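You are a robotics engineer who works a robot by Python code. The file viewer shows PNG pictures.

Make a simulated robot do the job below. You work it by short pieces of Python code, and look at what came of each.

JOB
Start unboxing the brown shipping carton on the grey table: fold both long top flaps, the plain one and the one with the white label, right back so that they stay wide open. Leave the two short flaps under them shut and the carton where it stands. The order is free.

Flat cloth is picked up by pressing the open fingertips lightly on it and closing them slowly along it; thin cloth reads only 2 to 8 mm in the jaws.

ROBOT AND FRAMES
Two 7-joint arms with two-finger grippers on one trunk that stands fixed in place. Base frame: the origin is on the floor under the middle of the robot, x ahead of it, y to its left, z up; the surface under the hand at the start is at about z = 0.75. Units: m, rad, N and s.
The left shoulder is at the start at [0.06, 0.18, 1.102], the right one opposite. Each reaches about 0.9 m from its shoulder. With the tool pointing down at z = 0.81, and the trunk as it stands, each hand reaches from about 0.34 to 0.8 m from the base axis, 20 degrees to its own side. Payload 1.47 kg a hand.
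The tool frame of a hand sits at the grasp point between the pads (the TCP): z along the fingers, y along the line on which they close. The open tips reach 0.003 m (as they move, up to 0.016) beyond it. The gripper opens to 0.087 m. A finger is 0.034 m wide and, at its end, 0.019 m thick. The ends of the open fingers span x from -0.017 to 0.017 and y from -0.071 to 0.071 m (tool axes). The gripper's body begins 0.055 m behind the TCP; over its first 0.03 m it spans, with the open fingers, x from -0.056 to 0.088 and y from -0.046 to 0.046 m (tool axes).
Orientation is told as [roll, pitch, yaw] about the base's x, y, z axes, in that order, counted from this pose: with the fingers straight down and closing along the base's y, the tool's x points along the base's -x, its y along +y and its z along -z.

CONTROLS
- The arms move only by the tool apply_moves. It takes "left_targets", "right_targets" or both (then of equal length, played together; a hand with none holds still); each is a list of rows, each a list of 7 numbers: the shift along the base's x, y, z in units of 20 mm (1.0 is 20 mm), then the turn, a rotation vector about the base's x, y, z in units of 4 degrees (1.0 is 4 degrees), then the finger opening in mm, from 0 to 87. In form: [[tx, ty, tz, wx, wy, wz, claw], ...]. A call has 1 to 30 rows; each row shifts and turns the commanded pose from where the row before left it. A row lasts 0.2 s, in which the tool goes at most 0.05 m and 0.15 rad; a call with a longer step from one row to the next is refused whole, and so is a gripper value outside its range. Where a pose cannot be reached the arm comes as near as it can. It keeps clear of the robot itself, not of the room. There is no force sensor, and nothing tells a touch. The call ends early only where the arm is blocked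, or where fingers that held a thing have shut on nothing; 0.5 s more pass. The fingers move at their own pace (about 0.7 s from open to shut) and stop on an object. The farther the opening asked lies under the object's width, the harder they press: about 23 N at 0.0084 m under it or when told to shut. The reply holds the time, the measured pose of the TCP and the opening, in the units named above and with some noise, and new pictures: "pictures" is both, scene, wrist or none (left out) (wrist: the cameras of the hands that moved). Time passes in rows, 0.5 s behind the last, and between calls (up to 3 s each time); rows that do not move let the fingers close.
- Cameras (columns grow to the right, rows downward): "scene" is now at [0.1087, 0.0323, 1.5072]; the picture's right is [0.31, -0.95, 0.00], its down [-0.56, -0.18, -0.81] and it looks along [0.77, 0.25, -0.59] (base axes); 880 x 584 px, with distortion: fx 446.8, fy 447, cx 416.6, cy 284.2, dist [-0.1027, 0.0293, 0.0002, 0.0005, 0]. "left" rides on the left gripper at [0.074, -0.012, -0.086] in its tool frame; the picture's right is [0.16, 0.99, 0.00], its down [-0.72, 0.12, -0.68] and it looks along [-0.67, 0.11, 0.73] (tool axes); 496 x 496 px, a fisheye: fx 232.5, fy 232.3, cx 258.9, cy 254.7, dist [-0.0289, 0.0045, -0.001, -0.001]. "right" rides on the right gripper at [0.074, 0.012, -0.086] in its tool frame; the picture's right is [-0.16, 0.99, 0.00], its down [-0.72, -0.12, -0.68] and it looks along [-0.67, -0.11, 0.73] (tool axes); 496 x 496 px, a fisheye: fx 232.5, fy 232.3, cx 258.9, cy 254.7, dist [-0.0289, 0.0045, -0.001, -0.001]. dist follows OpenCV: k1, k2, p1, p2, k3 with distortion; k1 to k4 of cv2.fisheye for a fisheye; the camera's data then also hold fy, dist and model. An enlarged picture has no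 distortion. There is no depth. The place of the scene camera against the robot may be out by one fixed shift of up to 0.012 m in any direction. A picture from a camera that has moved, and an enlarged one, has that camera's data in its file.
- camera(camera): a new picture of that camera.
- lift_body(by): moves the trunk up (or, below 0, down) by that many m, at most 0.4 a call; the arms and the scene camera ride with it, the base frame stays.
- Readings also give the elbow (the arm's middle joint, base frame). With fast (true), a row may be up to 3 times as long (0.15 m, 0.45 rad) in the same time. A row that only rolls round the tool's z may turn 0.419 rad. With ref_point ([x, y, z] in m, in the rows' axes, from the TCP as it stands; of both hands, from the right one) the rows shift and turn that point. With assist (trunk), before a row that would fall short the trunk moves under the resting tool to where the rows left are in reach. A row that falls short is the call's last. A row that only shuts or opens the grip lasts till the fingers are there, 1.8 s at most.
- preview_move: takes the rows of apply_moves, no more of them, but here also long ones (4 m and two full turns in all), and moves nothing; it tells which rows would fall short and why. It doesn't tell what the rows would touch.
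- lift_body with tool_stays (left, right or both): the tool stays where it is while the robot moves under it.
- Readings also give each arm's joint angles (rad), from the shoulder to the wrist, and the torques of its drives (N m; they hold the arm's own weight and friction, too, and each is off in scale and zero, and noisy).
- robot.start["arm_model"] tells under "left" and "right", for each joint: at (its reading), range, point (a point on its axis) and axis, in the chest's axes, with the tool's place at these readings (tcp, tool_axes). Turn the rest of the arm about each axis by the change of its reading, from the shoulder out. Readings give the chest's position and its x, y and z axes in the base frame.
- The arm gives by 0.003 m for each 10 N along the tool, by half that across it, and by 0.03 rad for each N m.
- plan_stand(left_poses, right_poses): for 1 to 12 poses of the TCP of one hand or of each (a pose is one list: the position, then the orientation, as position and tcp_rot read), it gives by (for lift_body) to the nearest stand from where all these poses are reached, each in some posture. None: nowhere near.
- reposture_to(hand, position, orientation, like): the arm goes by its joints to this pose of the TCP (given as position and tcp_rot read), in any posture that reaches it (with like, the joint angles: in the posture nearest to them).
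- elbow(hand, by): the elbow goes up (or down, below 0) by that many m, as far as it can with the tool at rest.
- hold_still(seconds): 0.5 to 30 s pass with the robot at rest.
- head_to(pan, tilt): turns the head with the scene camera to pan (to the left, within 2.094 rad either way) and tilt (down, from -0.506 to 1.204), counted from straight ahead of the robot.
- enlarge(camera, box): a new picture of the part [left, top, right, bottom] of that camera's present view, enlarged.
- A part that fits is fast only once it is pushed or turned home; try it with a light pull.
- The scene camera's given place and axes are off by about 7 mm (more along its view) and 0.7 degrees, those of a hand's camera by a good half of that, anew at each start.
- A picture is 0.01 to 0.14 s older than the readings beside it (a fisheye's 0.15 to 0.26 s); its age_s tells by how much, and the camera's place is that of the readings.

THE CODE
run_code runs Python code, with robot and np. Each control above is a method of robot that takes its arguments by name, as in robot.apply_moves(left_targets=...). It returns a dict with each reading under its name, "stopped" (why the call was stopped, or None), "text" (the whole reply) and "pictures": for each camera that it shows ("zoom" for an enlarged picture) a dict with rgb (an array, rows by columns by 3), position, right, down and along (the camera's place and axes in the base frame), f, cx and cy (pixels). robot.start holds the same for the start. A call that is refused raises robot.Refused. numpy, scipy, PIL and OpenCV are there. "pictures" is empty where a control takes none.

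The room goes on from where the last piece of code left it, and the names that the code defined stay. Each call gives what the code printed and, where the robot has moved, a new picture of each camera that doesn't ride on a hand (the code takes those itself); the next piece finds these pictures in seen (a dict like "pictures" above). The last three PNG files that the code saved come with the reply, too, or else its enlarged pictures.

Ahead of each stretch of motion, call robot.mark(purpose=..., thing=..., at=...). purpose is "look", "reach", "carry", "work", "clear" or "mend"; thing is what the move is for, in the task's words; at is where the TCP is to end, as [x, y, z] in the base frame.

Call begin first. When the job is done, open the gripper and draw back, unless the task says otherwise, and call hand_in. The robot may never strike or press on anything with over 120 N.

Request:
begin()

```text
The code runs in /workdir/runs/start0.
t: 0.0
left_position: [0.5236, 0.2839, 1.2254]
left_tcp_rot: [0.0, 0.001, -0.001]
left_width: 0.0867
left_joint angles: [0.058, 0.251, 0.101, 1.464, -0.377, 1.452, 0.089]
left_joint torques: [-4.63, -13.7, 4.79, -8.12, -0.14, 0.11, -0.01]
left_elbow: [0.1877, 0.3002, 1.419]
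right_position: [0.4762, -0.1264, 1.1939]
right_tcp_rot: [0.002, -0.001, 0.001]
right_width: 0.0868
right_joint angles: [-0.351, 0.23, -0.009, 1.745, -0.34, 1.304, 0.454]
right_joint torques: [-5.61, -7.25, 2.25, -9.6, -0.06, -0.23, -0.13]
right_elbow: [0.1695, -0.2613, 1.4395]
trunk travel left (down, up): [-0.101, 0.129]
chest position: [0.0304, 0.0002, 1.1013]
chest axes: [[1.0, 0.0, 0.0], [0.0, 1.0, 0.0], [0.0, 0.0, 1.0]]
head pan, tilt: [0.316, 0.627]
at 0 s; pictures: scene
```

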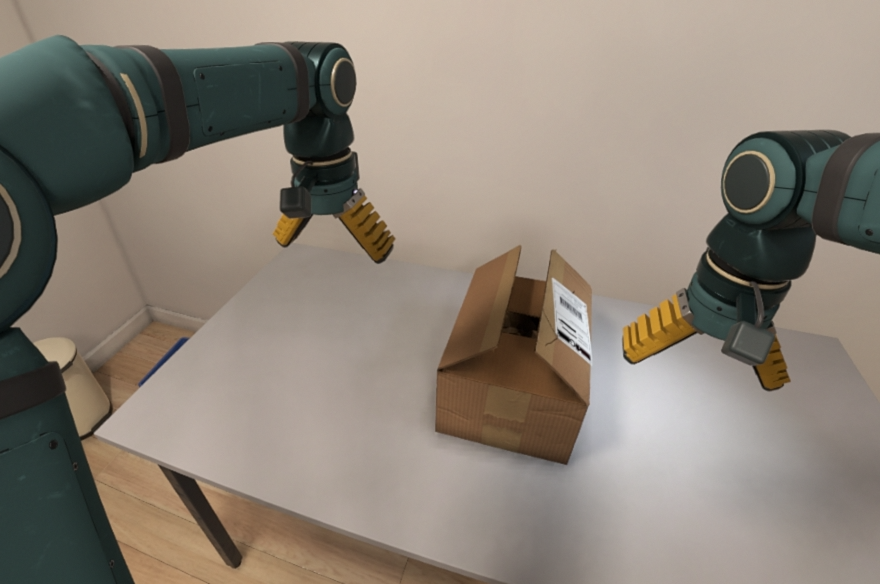

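```python
import numpy as np, cv2
from PIL import Image
print({k:(v if k not in('pictures','text') else '') for k,v in robot.start.items()})
S0=robot.camera(camera='scene')['pictures']['scene']
L0=robot.camera(camera='left')['pictures']['left']
R0=robot.camera(camera='right')['pictures']['right']
Z0=robot.enlarge(camera='scene',box=[400,230,640,480])['pictures']['zoom']
for n,p in (('S',S0),('L',L0),('R',R0),('Z',Z0)):
    print(n,{k:(v if k!='rgb' else v.shape) for k,v in p.items()})
Image.fromarray(Z0['rgb']).save('z.png')
Image.fromarray(L0['rgb']).resize((992,992)).save('l.png')
Image.fromarray(R0['rgb']).resize((992,992)).save('r.png')
```

```text
{'stopped': None, 'text': '', 't': 0.0, 'left_position': [0.5236, 0.2839, 1.2254], 'left_tcp_rot': [0.0, 0.001, -0.001], 'left_width': 0.0867, 'left_joint angles': [0.058, 0.251, 0.101, 1.464, -0.377, 1.452, 0.089], 'left_joint torques': [-4.63, -13.7, 4.79, -8.12, -0.14, 0.11, -0.01], 'left_elbow': [0.1877, 0.3002, 1.419], 'right_position': [0.4762, -0.1264, 1.1939], 'right_tcp_rot': [0.002, -0.001, 0.001], 'right_width': 0.0868, 'right_joint angles': [-0.351, 0.23, -0.009, 1.745, -0.34, 1.304, 0.454], 'right_joint torques': [-5.61, -7.25, 2.25, -9.6, -0.06, -0.23, -0.13], 'right_elbow': [0.1695, -0.2613, 1.4395], 'trunk travel left (down, up)': [-0.101, 0.129], 'chest position': [0.0304, 0.0002, 1.1013], 'chest axes': [[1.0, 0.0, 0.0], [0.0, 1.0, 0.0], [0.0, 0.0, 1.0]], 'head pan, tilt': [0.316, 0.627], 'pictures': '', 'arm_model': {'left': {'at': [0.05829, 0.25045, 0.10105, 1.46416, -0.37769, 1.45176, 0.08971], 'range': [[-2.25147, 2.25147], [-1.46608, 2.05949], [-2.56563, 2.56563], [0.03491, 2.56563], [-2.86234, 2.86234], [-2.00713, 2.00713], [-3.00197, 3.00197]], 'point': [[0.03, 0.1229, -0.1556], [0.03, 0.1797, 0.0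], [0.057, 0.2175, 0.0988], [0.1564, 0.3008, 0.3214], [0.2681, 0.3047, 0.3432], [0.4941, 0.2844, 0.3161], [0.4941, 0.2844, 0.2461]], 'axis': [[0.0, 0.3429, 0.9394], [-0.0583, 0.9378, -0.3423], [-0.2474, -0.3458, -0.9051], [0.0396, 0.9298, -0.366], [-0.989, 0.0889, 0.1188], [0.0895, 0.996, 0.0002], [0.0, -0.0002, 1.0]], 'slides': [False, False, False, False, False, False, False], 'tcp': [0.4941, 0.2844, 0.1237], 'tool_axes': [[-1.0, 0.0, 0.0], [0.0, 1.0, 0.0002], [0.0, 0.0002, -1.0]]}, 'right': {'at': [-0.35011, 0.22986, -0.00925, 1.74533, -0.33947, 1.30341, 0.45396], 'range': [[-2.25147, 2.25147], [-1.46608, 2.05949], [-2.56563, 2.56563], [0.03491, 2.56563], [-2.86234, 2.86234], [-2.00713, 2.00713], [-3.00197, 3.00197]], 'point': [[0.03, -0.1229, -0.1556], [0.03, -0.1797, 0.0], [0.0534, -0.2081, 0.1028], [0.1424, -0.2601, 0.3389], [0.2494, -0.2217, 0.3445], [0.4474, -0.1251, 0.2841], [0.4474, -0.1251, 0.2141]], 'axis': [[0.0, 0.3429, -0.9394], [-0.3429, 0.8824, 0.3221], [0.214, -0.2605, 0.9415], [-0.3345, 0.886, 0.3212], [0.8667, 0.4231, -0.2644], [-0.4387, 0.8986, 0.0], [-0.0002, -0.0001, -1.0]], 'slides': [False, False, False, False, False, False, False], 'tcp': [0.4474, -0.1251, 0.0917], 'tool_axes': [[-1.0, -0.0001, 0.0002], [-0.0001, 1.0, -0.0001], [-0.0002, -0.0001, -1.0]]}}}
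S {'position': array([0.1087, 0.0323, 1.5072]), 'right': array([ 0.3107, -0.9505,  0.    ]), 'down': array([-0.5575, -0.1822, -0.8099]), 'along': array([ 0.7698,  0.2517, -0.5865]), 'f': 446.8, 'cx': 416.6, 'cy': 284.2, 'fy': 447.0, 'dist': array([-0.1027,  0.0293,  0.0002,  0.0005,  0.    ]), 'model': 'radial', 'age_s': 0.033, 'rgb': (584, 880, 3)}
L {'position': array([0.4511, 0.271 , 1.3116]), 'right': array([-0.1581,  0.9874,  0.001 ]), 'down': array([0.7241, 0.1153, 0.6801]), 'along': array([ 0.6714,  0.1082, -0.7332]), 'f': 232.5, 'cx': 258.9, 'cy': 254.7, 'fy': 232.3, 'dist': array([-0.0289,  0.0045, -0.001 , -0.001 ]), 'model': 'fisheye', 'age_s': 0.219, 'rgb': (496, 496, 3)}
R {'position': array([ 0.4039, -0.113 ,  1.2799]), 'right': array([ 1.578e-01,  9.875e-01, -5.000e-04]), 'down': array([ 0.7246, -0.1154,  0.6795]), 'along': array([ 0.6709, -0.1076, -0.7336]), 'f': 232.5, 'cx': 258.9, 'cy': 254.7, 'fy': 232.3, 'dist': array([-0.0289,  0.0045, -0.001 , -0.001 ]), 'model': 'fisheye', 'age_s': 0.23, 'rgb': (496, 496, 3)}
Z {'position': array([0.1087, 0.0323, 1.5072]), 'right': array([ 0.3107, -0.9505,  0.    ]), 'down': array([-0.5575, -0.1822, -0.8099]), 'along': array([ 0.7698,  0.2517, -0.5865]), 'f': 997.8, 'cx': 198.6, 'cy': 124.1, 'age_s': 0.033, 'rgb': (580, 880, 3)}
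at 0 s; pictures: z.png, l.png, r.png
```

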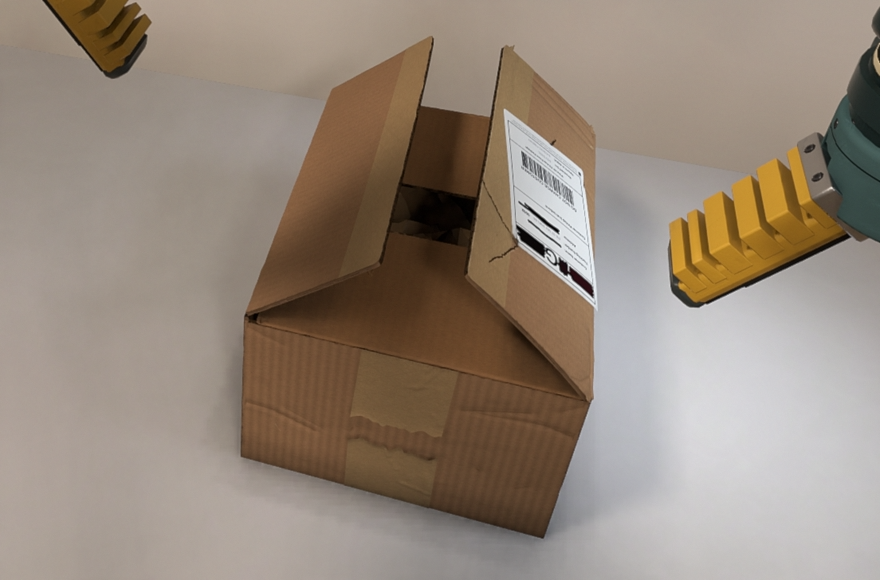

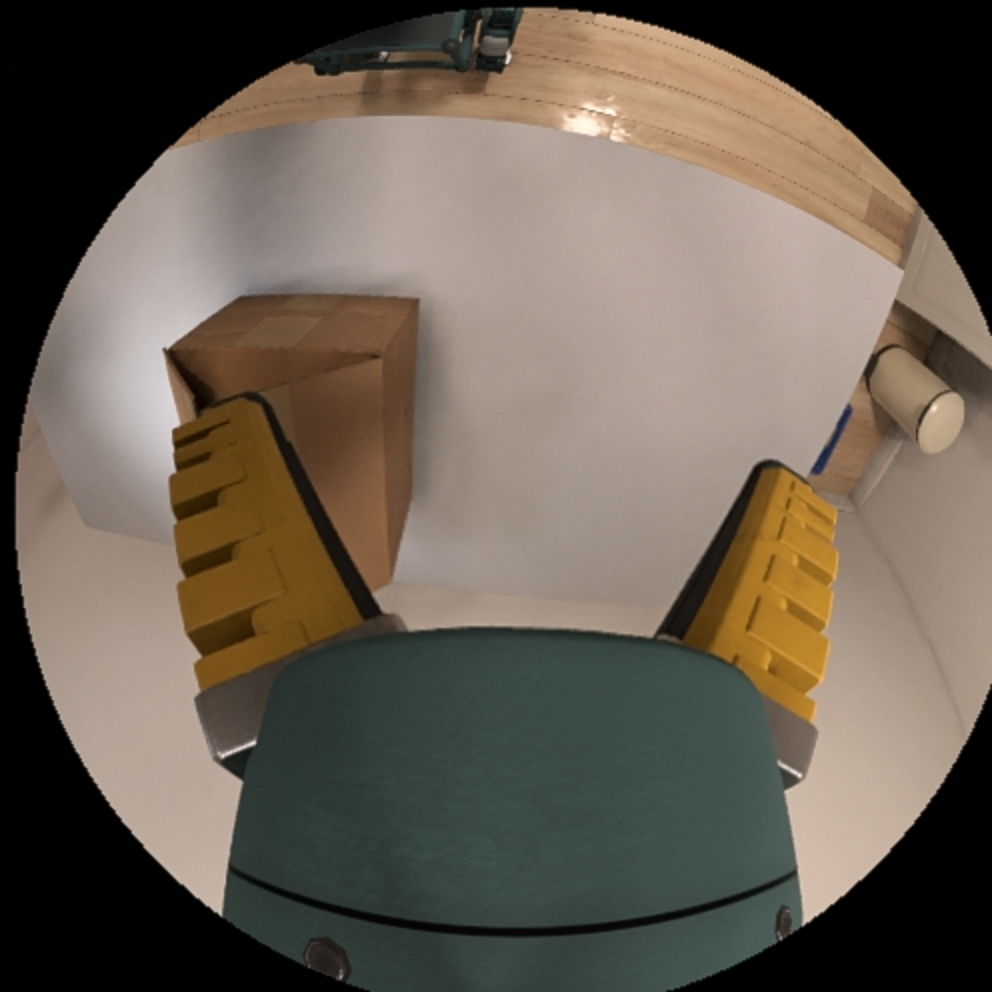

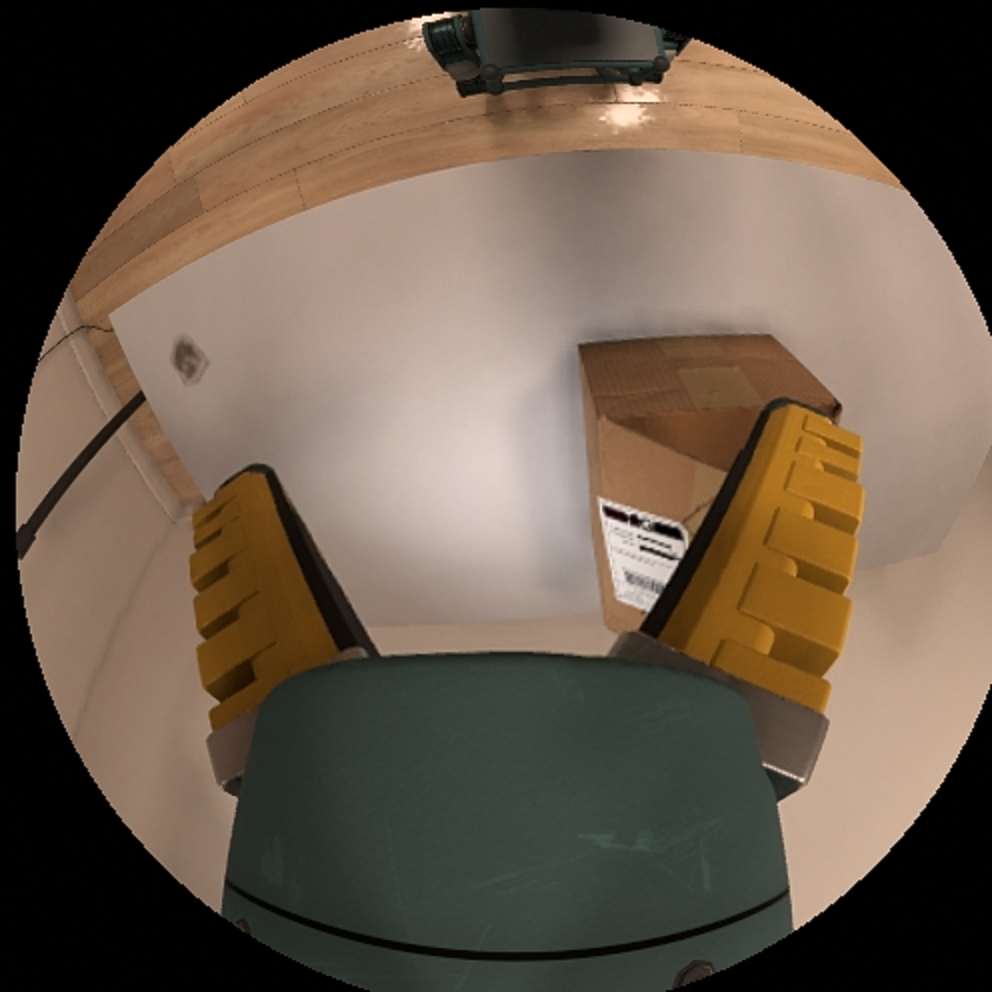

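```python
from scipy.optimize import least_squares
from scipy.spatial.transform import Rotation as Rot
def proj(p,P):
    P=np.atleast_2d(np.array(P,float))-p['position']
    x=P@p['right'];y=P@p['down'];z=P@p['along']
    m=p.get('model')
    fy=p.get('fy',p['f'])
    if m=='fisheye':
        r=np.hypot(x,y);th=np.arctan2(r,z);k=p['dist']
        td=th*(1+k[0]*th**2+k[1]*th**4+k[2]*th**6+k[3]*th**8)
        u=x/r*td;v=y/r*td
    else:
        u=x/z;v=y/z
        if m=='radial':
            k1,k2,p1,p2,k3=p['dist'];r2=u*u+v*v;s=1+k1*r2+k2*r2**2+k3*r2**3
            u,v=u*s+2*p1*u*v+p2*(r2+2*u*u),v*s+p1*(r2+2*v*v)+2*p2*u*v
    return np.stack([p['cx']+p['f']*u,p['cy']+fy*v],1)
def pts(q):
    x0,y0,yaw,Lx,W,H,F,aL,aR,zt=q
    ex=np.array([np.cos(yaw),np.sin(yaw),0]);ey=np.array([-np.sin(yaw),np.cos(yaw),0]);ez=np.array([0,0,1.])
    o=np.array([x0,y0,zt]);d={}
    for n,a in (('n',0),('f',Lx)):
        for s,b,an in (('l',1,aL),('r',-1,aR)):
            d[n+'b'+s]=o+a*ex+b*W/2*ey
            d[n+'t'+s]=d[n+'b'+s]+H*ez
            d[n+'e'+s]=d[n+'t'+s]+F*(-b*np.cos(an)*ey+np.sin(an)*ez)
    return d
obs=[(Z0,1,dict(nbl=(241,456),nbr=(544,538),ntl=(245,317),ntr=(591,401),ftl=(332,89),ftr=(596,128),nel=(381,264),fel=(432,37),ner=(467,277),fer=(503,46))),
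(L0,2,dict(nbr=(242,296),nbl=(419,298),ntr=(166,349),ntl=(383,354),ftl=(391,581),fbl=(412,497))),
(R0,2,dict(nbr=(579,344),nbl=(771,334),ntr=(598,418)))]
def adj(p,c):
    p=dict(p);R=Rot.from_rotvec(c[3:]).as_matrix()
    p['position']=p['position']+c[:3]
    for k in('right','down','along'):p[k]=R@p[k]
    return p
def res(v,show=False):
    d=pts(v[:10]);r=[]
    for i,(p,s,o) in enumerate(obs):
        c=v[10+6*i:16+6*i];pp=adj(p,c)
        for k,uv in o.items():
            e=proj(pp,d[k])[0]-((np.array(uv)+.5)/s-.5)
            if show:print(i,k,e.round(1))
            r+=list(e/(1.5 if i==0 else .8))
        sc=1 if i==0 else .6
        r+=list(c[:3]/(.006*sc))+list(c[3:]/(.009*sc))
    r.append((v[9]-.75)/.01)
    return np.array(r)
v0=np.r_[.55,0.03,0,.3,.2,.13,.1,.7,.7,.75,np.zeros(18)]
sol=least_squares(res,v0);res(sol.x,True);print(sol.x.round(4))
print(np.sqrt(np.diag(np.linalg.inv(sol.jac.T@sol.jac)))[:10].round(4))
for k,v in pts(sol.x[:10]).items():print(k,v.round(3))
a=robot.enlarge(camera='scene',box=[425,320,545,400])['pictures']['zoom']
b=robot.enlarge(camera='scene',box=[500,330,620,410])['pictures']['zoom']
c=robot.enlarge(camera='scene',box=[460,238,610,338])['pictures']['zoom']
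```

```text
0 nbl [-0.2  0.6]
0 nbr [ 0.6 -0.8]
0 ntl [-1.7 -0.3]
0 ntr [ 0.3 -5.1]
0 ftl [-1.   1.1]
0 ftr [-3.   4.8]
0 nel [-1.8  0.4]
0 fel [ 5.5 -2.7]
0 ner [1.1 5.1]
0 fer [ 0.2 -2.8]
1 nbr [-0.6 -0.4]
1 nbl [0.2 0.2]
1 ntr [0.1 0.2]
1 ntl [ 0.3 -0.2]
1 ftl [0.1 0.2]
1 fbl [-0.2 -0.2]
2 nbr [-0.3  0. ]
2 nbl [-0.5 -0.5]
2 ntr [0.4 0.5]
[ 6.287e-01  4.830e-02  1.200e-03  3.299e-01  2.561e-01  1.754e-01
  1.283e-01  7.036e-01  7.095e-01  7.546e-01 -2.900e-03  2.400e-03
 -4.800e-03  1.410e-02  3.000e-04 -1.500e-03 -1.000e-03  7.000e-04
  8.000e-04 -1.800e-03  9.000e-04 -8.000e-04  2.000e-03 -1.600e-03
  3.000e-04 -5.300e-03 -5.000e-04  7.000e-04]
[0.0041 0.0029 0.005  0.0041 0.0026 0.0023 0.0016 0.0098 0.0096 0.0064]
nbl [0.629 0.176 0.755]
ntl [0.629 0.176 0.93 ]
nel [0.629 0.079 1.013]
nbr [ 0.629 -0.08   0.755]
ntr [ 0.629 -0.08   0.93 ]
ner [0.629 0.018 1.014]
fbl [0.958 0.177 0.755]
ftl [0.958 0.177 0.93 ]
fel [0.959 0.079 1.013]
fbr [ 0.959 -0.079  0.755]
ftr [ 0.959 -0.079  0.93 ]
fer [0.959 0.018 1.014]
at 0 s; pictures: 006_zoom.png, 007_zoom.png, 008_zoom.png
```

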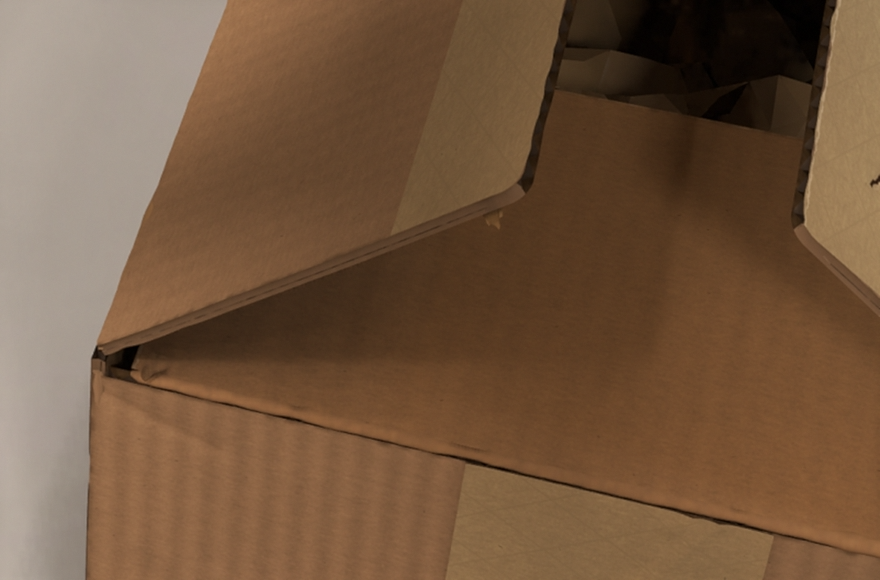

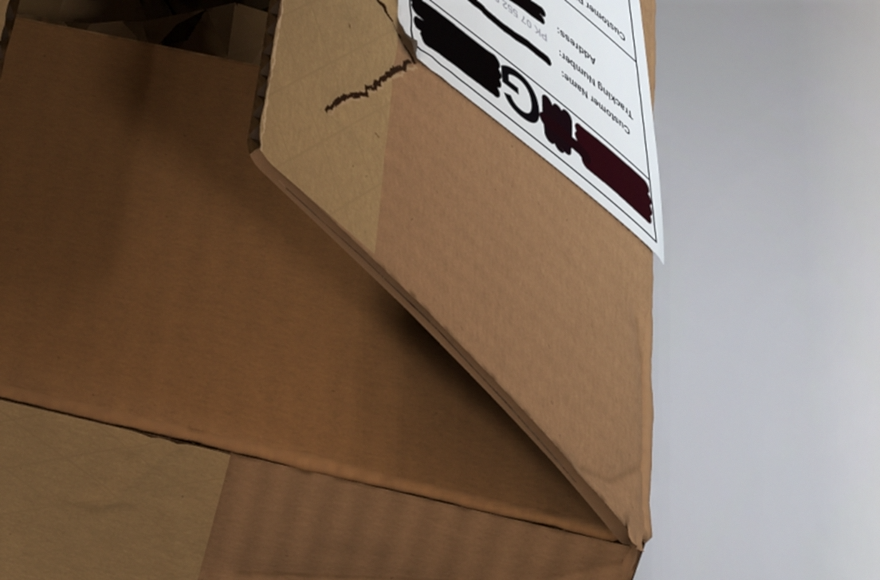

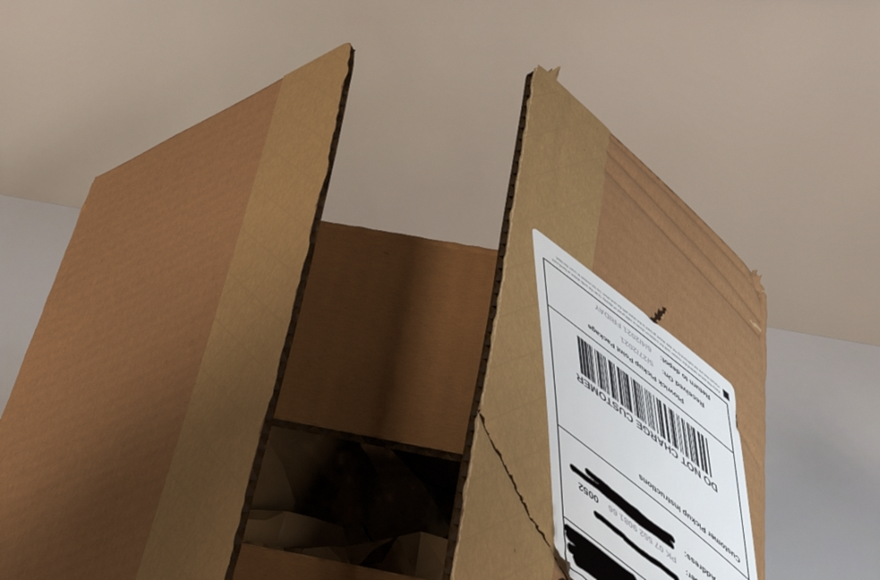

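```python
Q=sol.x[:10].copy();CS=sol.x[10:16].copy()
def ray(p,uv):
    d=p['along']+p['right']*(uv[0]-p['cx'])/p['f']+p['down']*(uv[1]-p['cy'])/p['f'];return d/np.linalg.norm(d)
def hit(p,uv,ax,val):
    d=ray(p,uv);return p['position']+d*(val-p['position'][ax])/d[ax]
Za=adj(Z0,CS)
for uv in((388,232),(468,246),(402,184),(476,198),(421,106),(489,117),(360,348)):print(uv,hit(Za,uv,2,.927).round(3))
print('edges',hit(Za,(381,264),0,.632).round(3),hit(Za,(467,277),0,.632).round(3),hit(Za,(433,38),0,.955).round(3),hit(Za,(501,48),0,.955).round(3))
R00=Rot.from_matrix(np.diag([-1.,1,-1]))
HY={'left':.174,'right':-.078};SG={'left':1,'right':-1};HZ=.930;FL=.127;XW=.70
def ori(h,al,pitch=15):
    s=SG[h]
    return Rot.from_euler('x',s*al,degrees=True)*Rot.from_euler('y',-pitch,degrees=True)*Rot.from_euler('z',-s*90,degrees=True)*R00
def arc(h,th):
    s=SG[h];al=np.interp(th,[40,80,140,240],[12,10,0,-22]);dep=np.interp(th,[40,80],[.042,.036])
    t=np.radians(th);a=np.radians(al)
    f=np.array([-np.cos(t),np.sin(t)]);d=np.array([np.sin(a),-np.cos(a)]);n=np.array([np.cos(a),np.sin(a)])
    c=FL*f+dep*d if th<90-al else (FL-dep)*f
    p=c-.017*n-.014*d
    return np.array([XW,HY[h]+s*p[0],HZ+p[1]]),ori(h,al)
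def pose(r,h):return np.array(r[h+'_position']),Rot.from_euler('xyz',r[h+'_tcp_rot'])*R00
def rows(p0,ps,w):
    out=[];w=np.broadcast_to(w,len(ps))
    for p,wi in zip(ps,w):
        out.append([*((p[0]-p0[0])/.02),*(np.degrees((p[1]*p0[1].inv()).as_rotvec())/4),wi]);p0=p
    return [[float(x) for x in r] for r in out]
def curve(p0,p1,n,via=(),rot=(0,1)):
    C=[p0[0],*[np.array(v,float) for v in via],p1[0]];rv=(p1[1]*p0[1].inv()).as_rotvec();o=[]
    for i in range(1,n+1):
        t=i/n;t=.5*t+.5*(3*t*t-2*t**3);c=list(C)
        while len(c)>1:c=[a*(1-t)+b*t for a,b in zip(c,c[1:])]
        o.append((c[0],Rot.from_rotvec(rv*np.clip((t-rot[0])/(rot[1]-rot[0]),0,1))*p0[1]))
    return o
cur={h:pose(robot.start,h) for h in SG}
for th in range(40,241,20):print(th,arc('left',th)[0].round(3),arc('right',th)[0].round(3))
IN={};PRE={}
for h in SG:
    p,R=arc(h,40);p=p-[0,SG[h]*.011,0];IN[h]=(p,R);PRE[h]=(p-R.apply([0,0,.075]),R)
    print(h,IN[h][0],PRE[h][0])
    ps=[PRE[h],IN[h]]+[arc(h,t) for t in range(40,241,10)]
    print(robot.preview_move(**{h+'_targets':rows(cur[h],ps,0)})['text'])
```

```text
(388, 232) [0.762 0.086 0.927]
(468, 246) [0.765 0.019 0.927]
(402, 184) [0.831 0.084 0.927]
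(476, 198) [0.83  0.019 0.927]
(421, 106) [0.961 0.085 0.927]
(489, 117) [0.961 0.018 0.927]
(360, 348) [0.627 0.085 0.927]
edges [0.632 0.078 1.011] [0.632 0.019 1.015] [0.955 0.082 1.01 ] [0.955 0.019 1.01 ]
40 [0.7   0.066 0.981] [0.7   0.03  0.981]
60 [0.7   0.099 1.012] [ 0.7   -0.003  1.012]
80 [0.7   0.139 1.03 ] [ 0.7   -0.043  1.03 ]
100 [0.7   0.171 1.032] [ 0.7   -0.075  1.032]
120 [0.7   0.202 1.022] [ 0.7   -0.106  1.022]
140 [0.7   0.227 1.002] [ 0.7   -0.131  1.002]
160 [0.7   0.244 0.976] [ 0.7   -0.148  0.976]
180 [0.7   0.25  0.946] [ 0.7   -0.154  0.946]
200 [0.7   0.246 0.916] [ 0.7   -0.15   0.916]
220 [0.7   0.232 0.89 ] [ 0.7   -0.136  0.89 ]
240 [0.7   0.209 0.871] [ 0.7   -0.113  0.871]
left [0.7        0.05490537 0.98071139] [0.68058857 0.03984333 1.05157275]
every row is in reach
right [0.7        0.04109463 0.98071139] [0.68058857 0.05615667 1.05157275]
every row is in reach
at 0 s; pictures: scene
```

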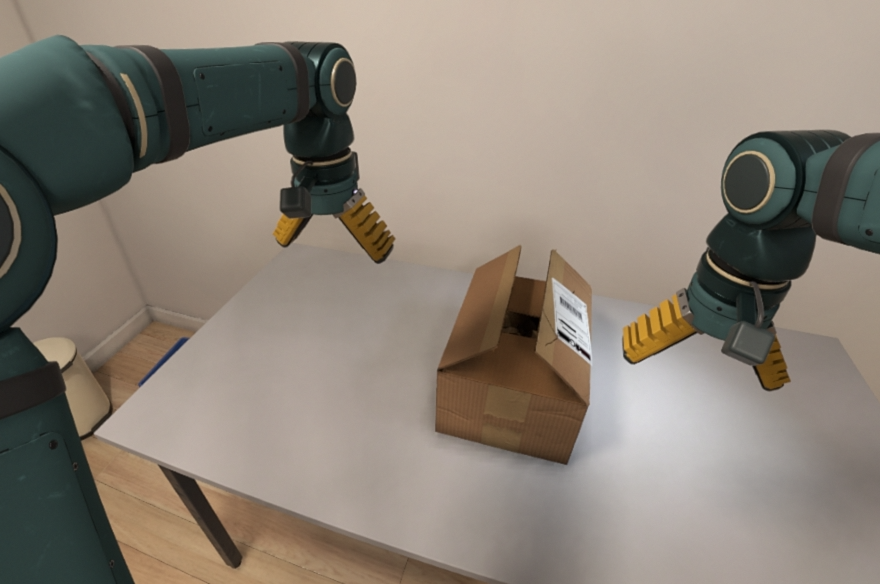

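```python
def go(h,ps,w,pics='wrist'):
    r=robot.apply_moves(**{h+'_targets':rows(cur[h],ps,w)},pictures=pics);cur[h]=ps[-1]
    print(r['stopped'],r['t'],ps[-1][0].round(4),[(k,v) for k,v in r.items() if k.startswith(h)],r['chest position'])
    return r
def save(p,n,s=1):
    im=Image.fromarray(p['rgb']);im.resize((im.width*s,im.height*s),Image.LANCZOS).save(n)
robot.mark(purpose='reach',thing='plain long flap',at=IN['left'][0].tolist())
ps=curve(cur['left'],PRE['left'],15,via=[(.655,.05,1.17)])
r=go('left',ps,np.clip(np.linspace(75,-50,15),0,87))
save(r['pictures']['left'],'l.png',2)
z=robot.enlarge(camera='scene',box=[380,200,680,400])['pictures']['zoom'];save(z,'z.png')
p,R=pose(r,'left');print(proj(adj(z,CS),[p,p+R.apply([0,0,.016])]))
print({k:(proj(r['pictures']['left'],v)[0]*2).round() for k,v in pts(Q).items() if k[1]!='b'})
```

```text
None 3.5 [0.6806 0.0398 1.0516] [('left_position', [0.6812, 0.0405, 1.0524]), ('left_tcp_rot', [0.261, 0.208, -1.572]), ('left_width', 0.0), ('left_joint angles', [-0.206, 0.888, 0.267, 1.244, -0.915, 1.161, -0.829]), ('left_joint torques', [-6.78, -21.15, 5.87, -7.94, -0.55, 0.12, 0.01]), ('left_elbow', [0.3561, 0.1819, 1.3158]), ("left joints allow a turn about the tool's z of", [2.269, -4.712])] [0.0304, 0.0002, 1.1013]
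[[423.8160648  320.75347368]
 [415.51608985 335.73770191]]
{'ntl': array([352.,  90.]), 'nel': array([309., 311.]), 'ntr': array([353., 570.]), 'ner': array([322., 500.]), 'ftl': array([851., 230.]), 'fel': array([916., 390.]), 'ftr': array([771., 525.]), 'fer': array([888., 472.])}
at 4 s; pictures: scene, l.png, z.png
```

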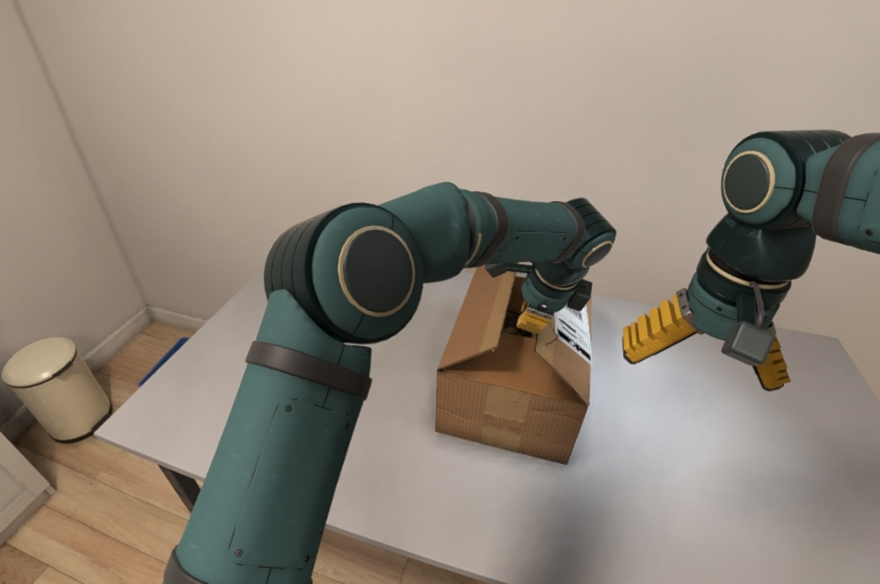

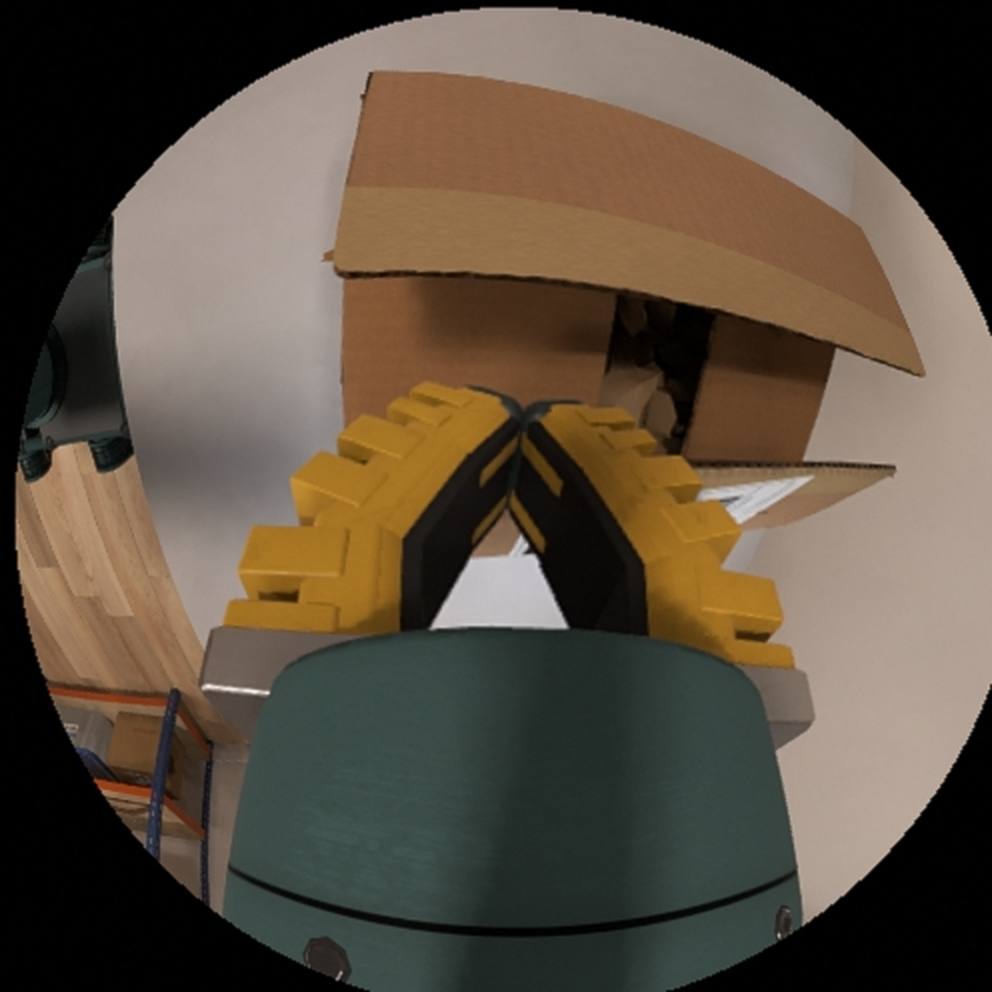

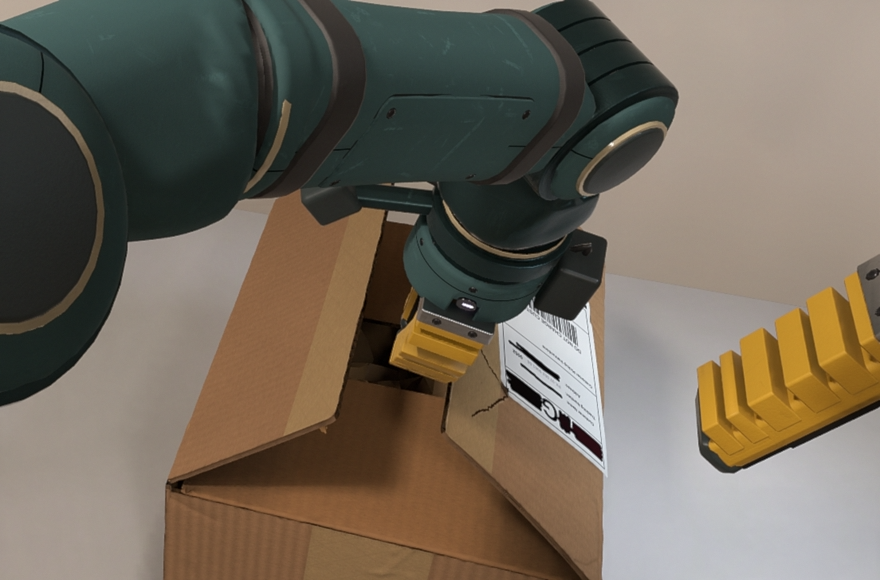

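```python
L1=robot.camera(camera='left')['pictures']['left'];save(L1,'l.png',2)
obs=obs[:3]+[(L1,2,dict(ntl=(370,73),nel=(337,272),ftl=(861,227),fel=(923,376),fer=(894,467)))]
sol=least_squares(res,np.r_[sol.x[:28],np.zeros(6)],loss='soft_l1');res(sol.x,True);print(sol.x.round(4))
for k,v in pts(sol.x[:10]).items():print(k,v.round(3))
def tri(o):
    f=lambda P:np.concatenate([(proj(p,P)[0]-((np.array(uv)+.5)/s-.5))/p['f']*np.linalg.norm(P-p['position']) for p,s,uv in o])
    s=least_squares(f,[.7,.05,1]);return s.x.round(4),s.fun.round(4)
print(tri([(Za,1,(381,264)),(L1,2,(337,272))]),tri([(Za,1,(432,37)),(L1,2,(923,376))]),tri([(Za,1,(247,315)),(L1,2,(372,72))]))
```

```text
0 nbl [0.1 0.4]
0 nbr [ 0.5 -1. ]
0 ntl [-1.7 -1. ]
0 ntr [-0.1 -5.9]
0 ftl [-0.2  0.4]
0 ftr [-2.6  3.9]
0 nel [-5.8  1.4]
0 fel [ 3.1 -1.7]
0 ner [2.  8.2]
0 fer [ 1.6 -0.3]
1 nbr [-0.6 -0.5]
1 nbl [0.2 0.1]
1 ntr [0.1 0.3]
1 ntl [0.4 0. ]
1 ftl [0.  0.3]
1 fbl [-0.4 -0.2]
2 nbr [-0.2 -0. ]
2 nbl [-0.6 -0.4]
2 ntr [0.6 0.6]
3 ntl [1.2 0.4]
3 nel [-0.6  0.1]
3 ftl [-0.4 -0.4]
3 fel [0.3 1.1]
3 fer [ 0.2 -1.6]
[ 6.324e-01  5.070e-02 -6.000e-04  3.327e-01  2.572e-01  1.768e-01
  1.256e-01  7.011e-01  6.972e-01  7.522e-01 -2.600e-03  3.300e-03
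 -3.300e-03  1.580e-02 -2.000e-04 -1.400e-03  9.000e-04  3.100e-03
  1.600e-03 -0.000e+00 -1.100e-03 -6.000e-04  3.700e-03 -4.000e-04
  8.000e-04 -5.000e-03 -1.600e-03  7.000e-04 -3.700e-03 -5.600e-03
 -1.500e-03 -2.000e-03 -8.000e-04  1.800e-03]
nbl [0.632 0.179 0.752]
ntl [0.632 0.179 0.929]
nel [0.632 0.083 1.01 ]
nbr [ 0.632 -0.078  0.752]
ntr [ 0.632 -0.078  0.929]
ner [0.632 0.018 1.01 ]
fbl [0.965 0.179 0.752]
ftl [0.965 0.179 0.929]
fel [0.965 0.083 1.01 ]
fbr [ 0.965 -0.078  0.752]
ftr [ 0.965 -0.078  0.929]
fer [0.965 0.018 1.01 ]
(array([0.6369, 0.0833, 1.0052]), array([-0.0055, -0.0005,  0.0009,  0.0057])) (array([0.953 , 0.0864, 1.0144]), array([-0.003 , -0.0023, -0.0032,  0.0025])) (array([0.6359, 0.1805, 0.9278]), array([-0.0049, -0.0033, -0.0008,  0.0062]))
at 4 s; pictures: l.png
```

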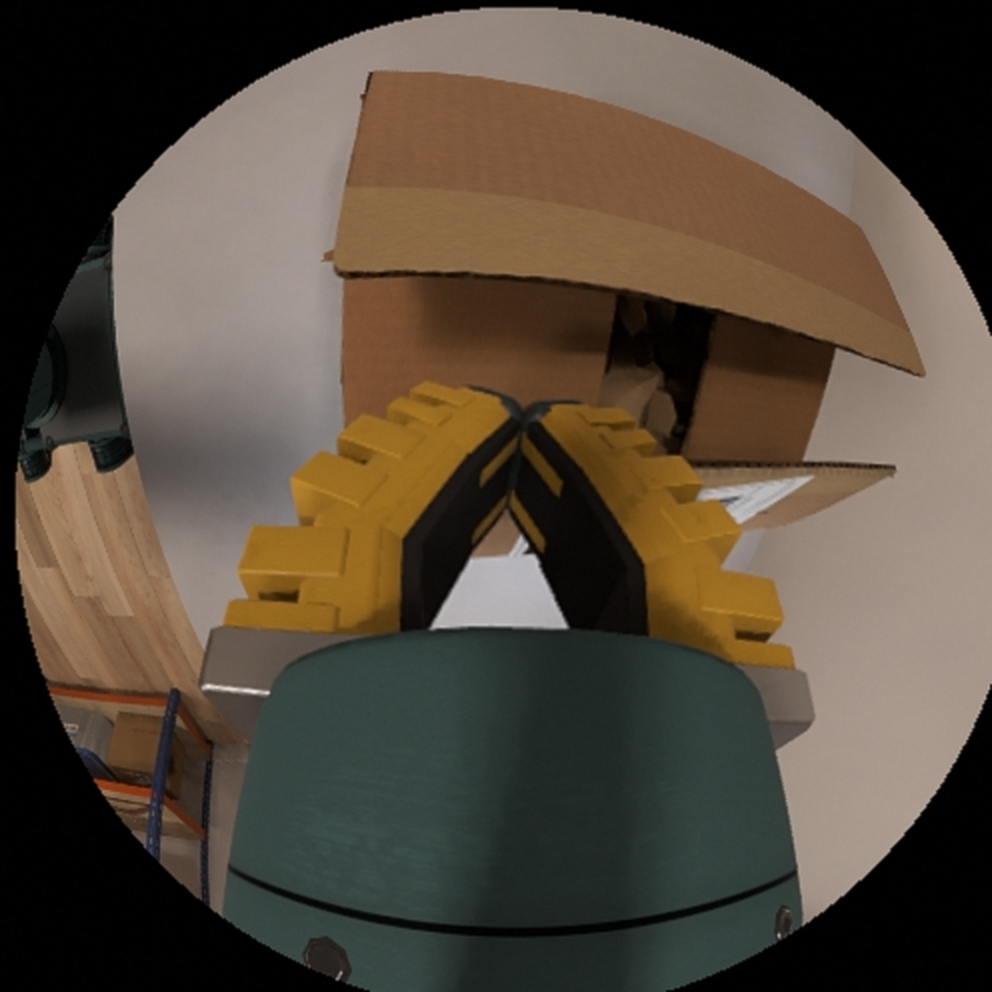

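```python
Q=sol.x[:10].copy();CS=sol.x[10:16].copy()
HY={'left':.177,'right':-.076};HZ=.929;FL=.126
for h in SG:
    p,R=arc(h,40);p=p-[0,SG[h]*.011,0];IN[h]=(p,R);PRE[h]=(p-R.apply([0,0,.075]),R)
ps=curve(cur['left'],IN['left'],4)+[arc('left',t) for t in (41,47,54,62,70,79,88,97,106,115)]
robot.mark(purpose='work',thing='plain long flap',at=ps[-1][0].tolist())
r=go('left',ps,0)
save(r['pictures']['left'],'l.png',2)
z=robot.enlarge(camera='scene',box=[400,230,640,480])['pictures']['zoom'];save(z,'z.png')
save(robot.camera(camera='right')['pictures']['right'],'r.png',2)
```

```text
None 6.8 [0.7    0.1971 1.0233] [('left_position', [0.7006, 0.197, 1.0245]), ('left_tcp_rot', [0.262, 0.071, -1.574]), ('left_width', 0.0), ('left_joint angles', [0.138, 0.792, 0.328, 1.314, -0.826, 0.97, -1.108]), ('left_joint torques', [-7.57, -21.23, 6.36, -7.21, -0.45, -0.04, 0.04]), ('left_elbow', [0.342, 0.2821, 1.3109]), ("left joints allow a turn about the tool's z of", [1.92, -5.061])] [0.0298, -0.0002, 1.1008]
at 7 s; pictures: scene, l.png, z.png, r.png
```

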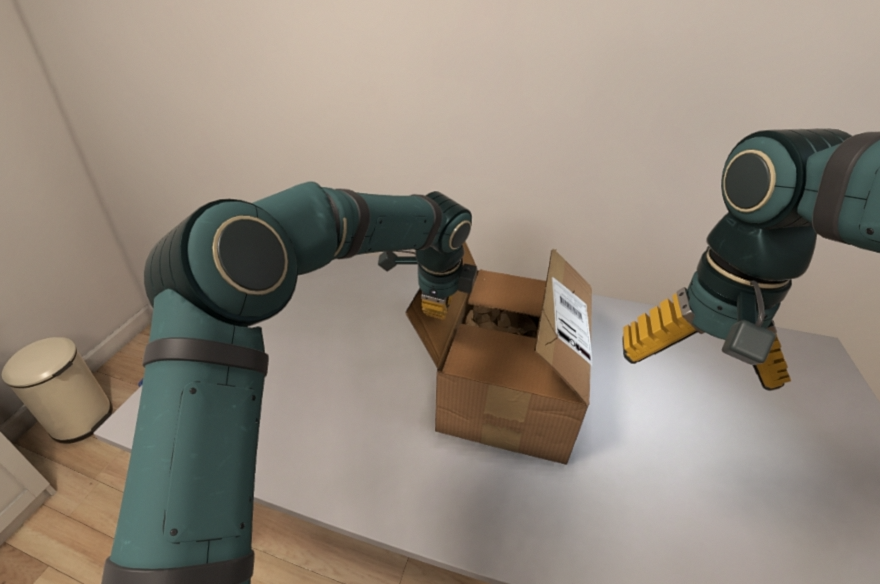

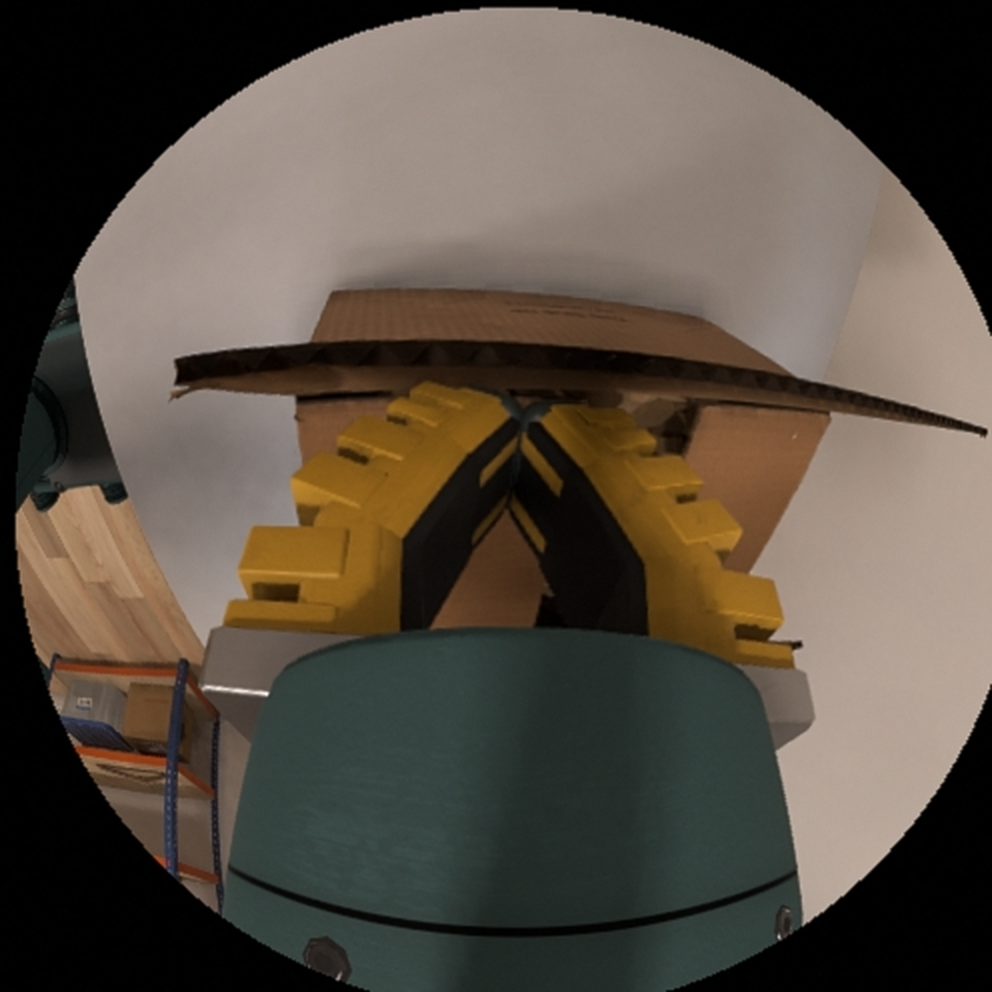

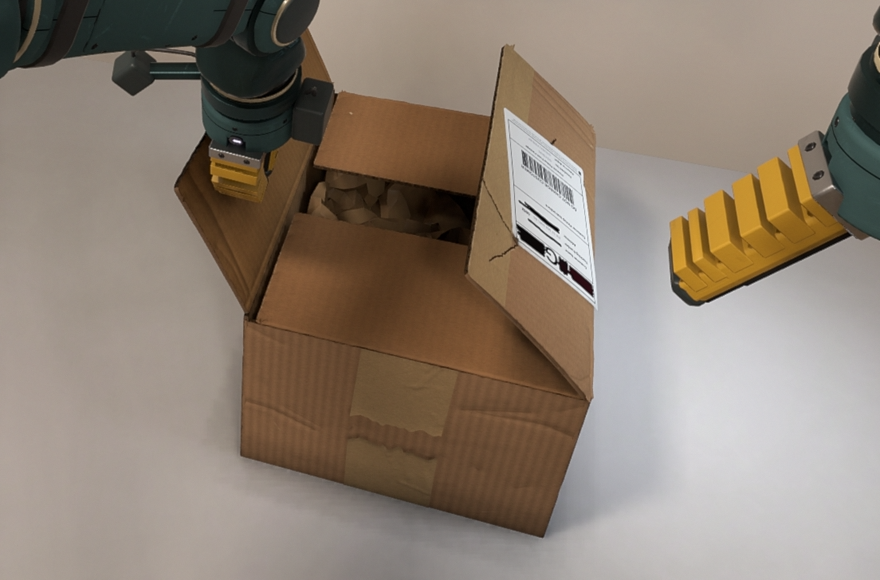

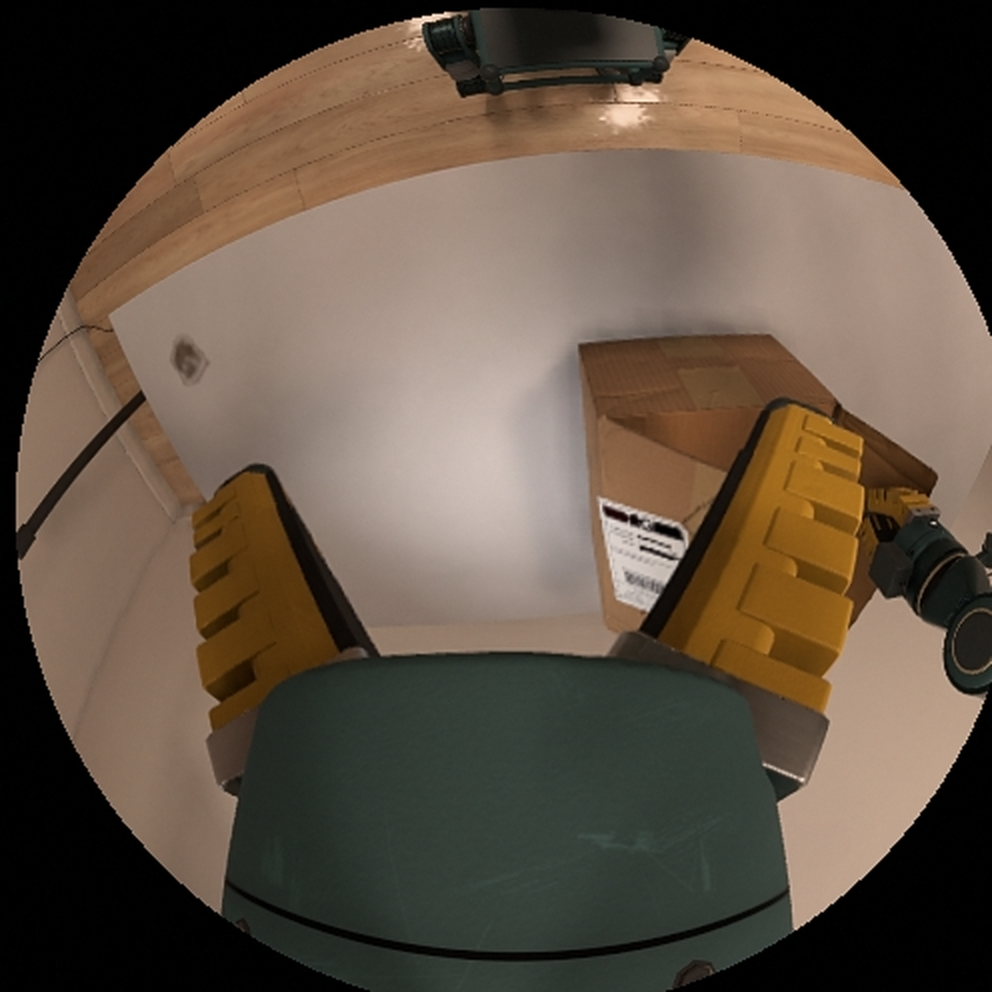

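```python
def arc(h,th):
    s=SG[h];al=np.interp(th,[40,80,140,240],[12,10,0,-22]);dep=np.interp(th,[40,80],[.042,.036])
    t=np.radians(th);a=np.radians(al)
    f=np.array([-np.cos(t),np.sin(t)]);m=np.array([np.sin(t),np.cos(t)]);d=np.array([np.sin(a),-np.cos(a)]);n=np.array([np.cos(a),np.sin(a)])
    if th<=115:
        c=FL*f+dep*d if th<90-al else (FL-dep)*f
        p=c-.017*n-.014*d
    else:
        p=np.interp(th,[115,190,240],[.082,.086,.094])*f-.017*abs(n@m)*m-.014*d
    return np.array([XW,HY[h]+s*p[0],HZ+p[1]]),ori(h,al)
def flapang(h,p,uv):
    P=hit(adj(p,CS),uv,0,.634);u=SG[h]*(P[1]-HY[h]);w=P[2]-HZ
    return round(np.degrees(np.arctan2(w,-u))%360,1),round(np.hypot(u,w),3)
print(flapang('left',z,(175,187)))
ps=[arc('left',t) for t in np.linspace(115,215,11)[1:]]
robot.mark(purpose='work',thing='plain long flap',at=ps[-1][0].tolist())
r=go('left',ps,0)
save(r['pictures']['left'],'l.png',2)
z=robot.enlarge(camera='scene',box=[290,230,670,480])['pictures']['zoom'];save(z,'z.png')
print({k:proj(adj(z,CS),v)[0].round() for k,v in pts(Q).items() if k[0]=='n'})
```

```text
(np.float64(115.8), np.float64(0.128))
None 9.3 [0.7    0.2578 0.8952] [('left_position', [0.6996, 0.2572, 0.8938]), ('left_tcp_rot', [0.257, -0.288, -1.567]), ('left_width', 0.0), ('left_joint angles', [0.494, 0.983, 0.489, 1.285, -0.606, 0.74, -1.424]), ('left_joint torques', [-7.86, -22.17, 8.03, -4.64, 0.17, -0.27, 0.02]), ('left_elbow', [0.3503, 0.3687, 1.2178]), ("left joints allow a turn about the tool's z of", [1.745, -5.411])] [0.0295, -0.0001, 1.1008]
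{'nbl': array([331., 454.]), 'ntl': array([334., 314.]), 'nel': array([465., 264.]), 'nbr': array([633., 534.]), 'ntr': array([679., 393.]), 'ner': array([558., 283.])}
at 9 s; pictures: scene, l.png, z.png
```

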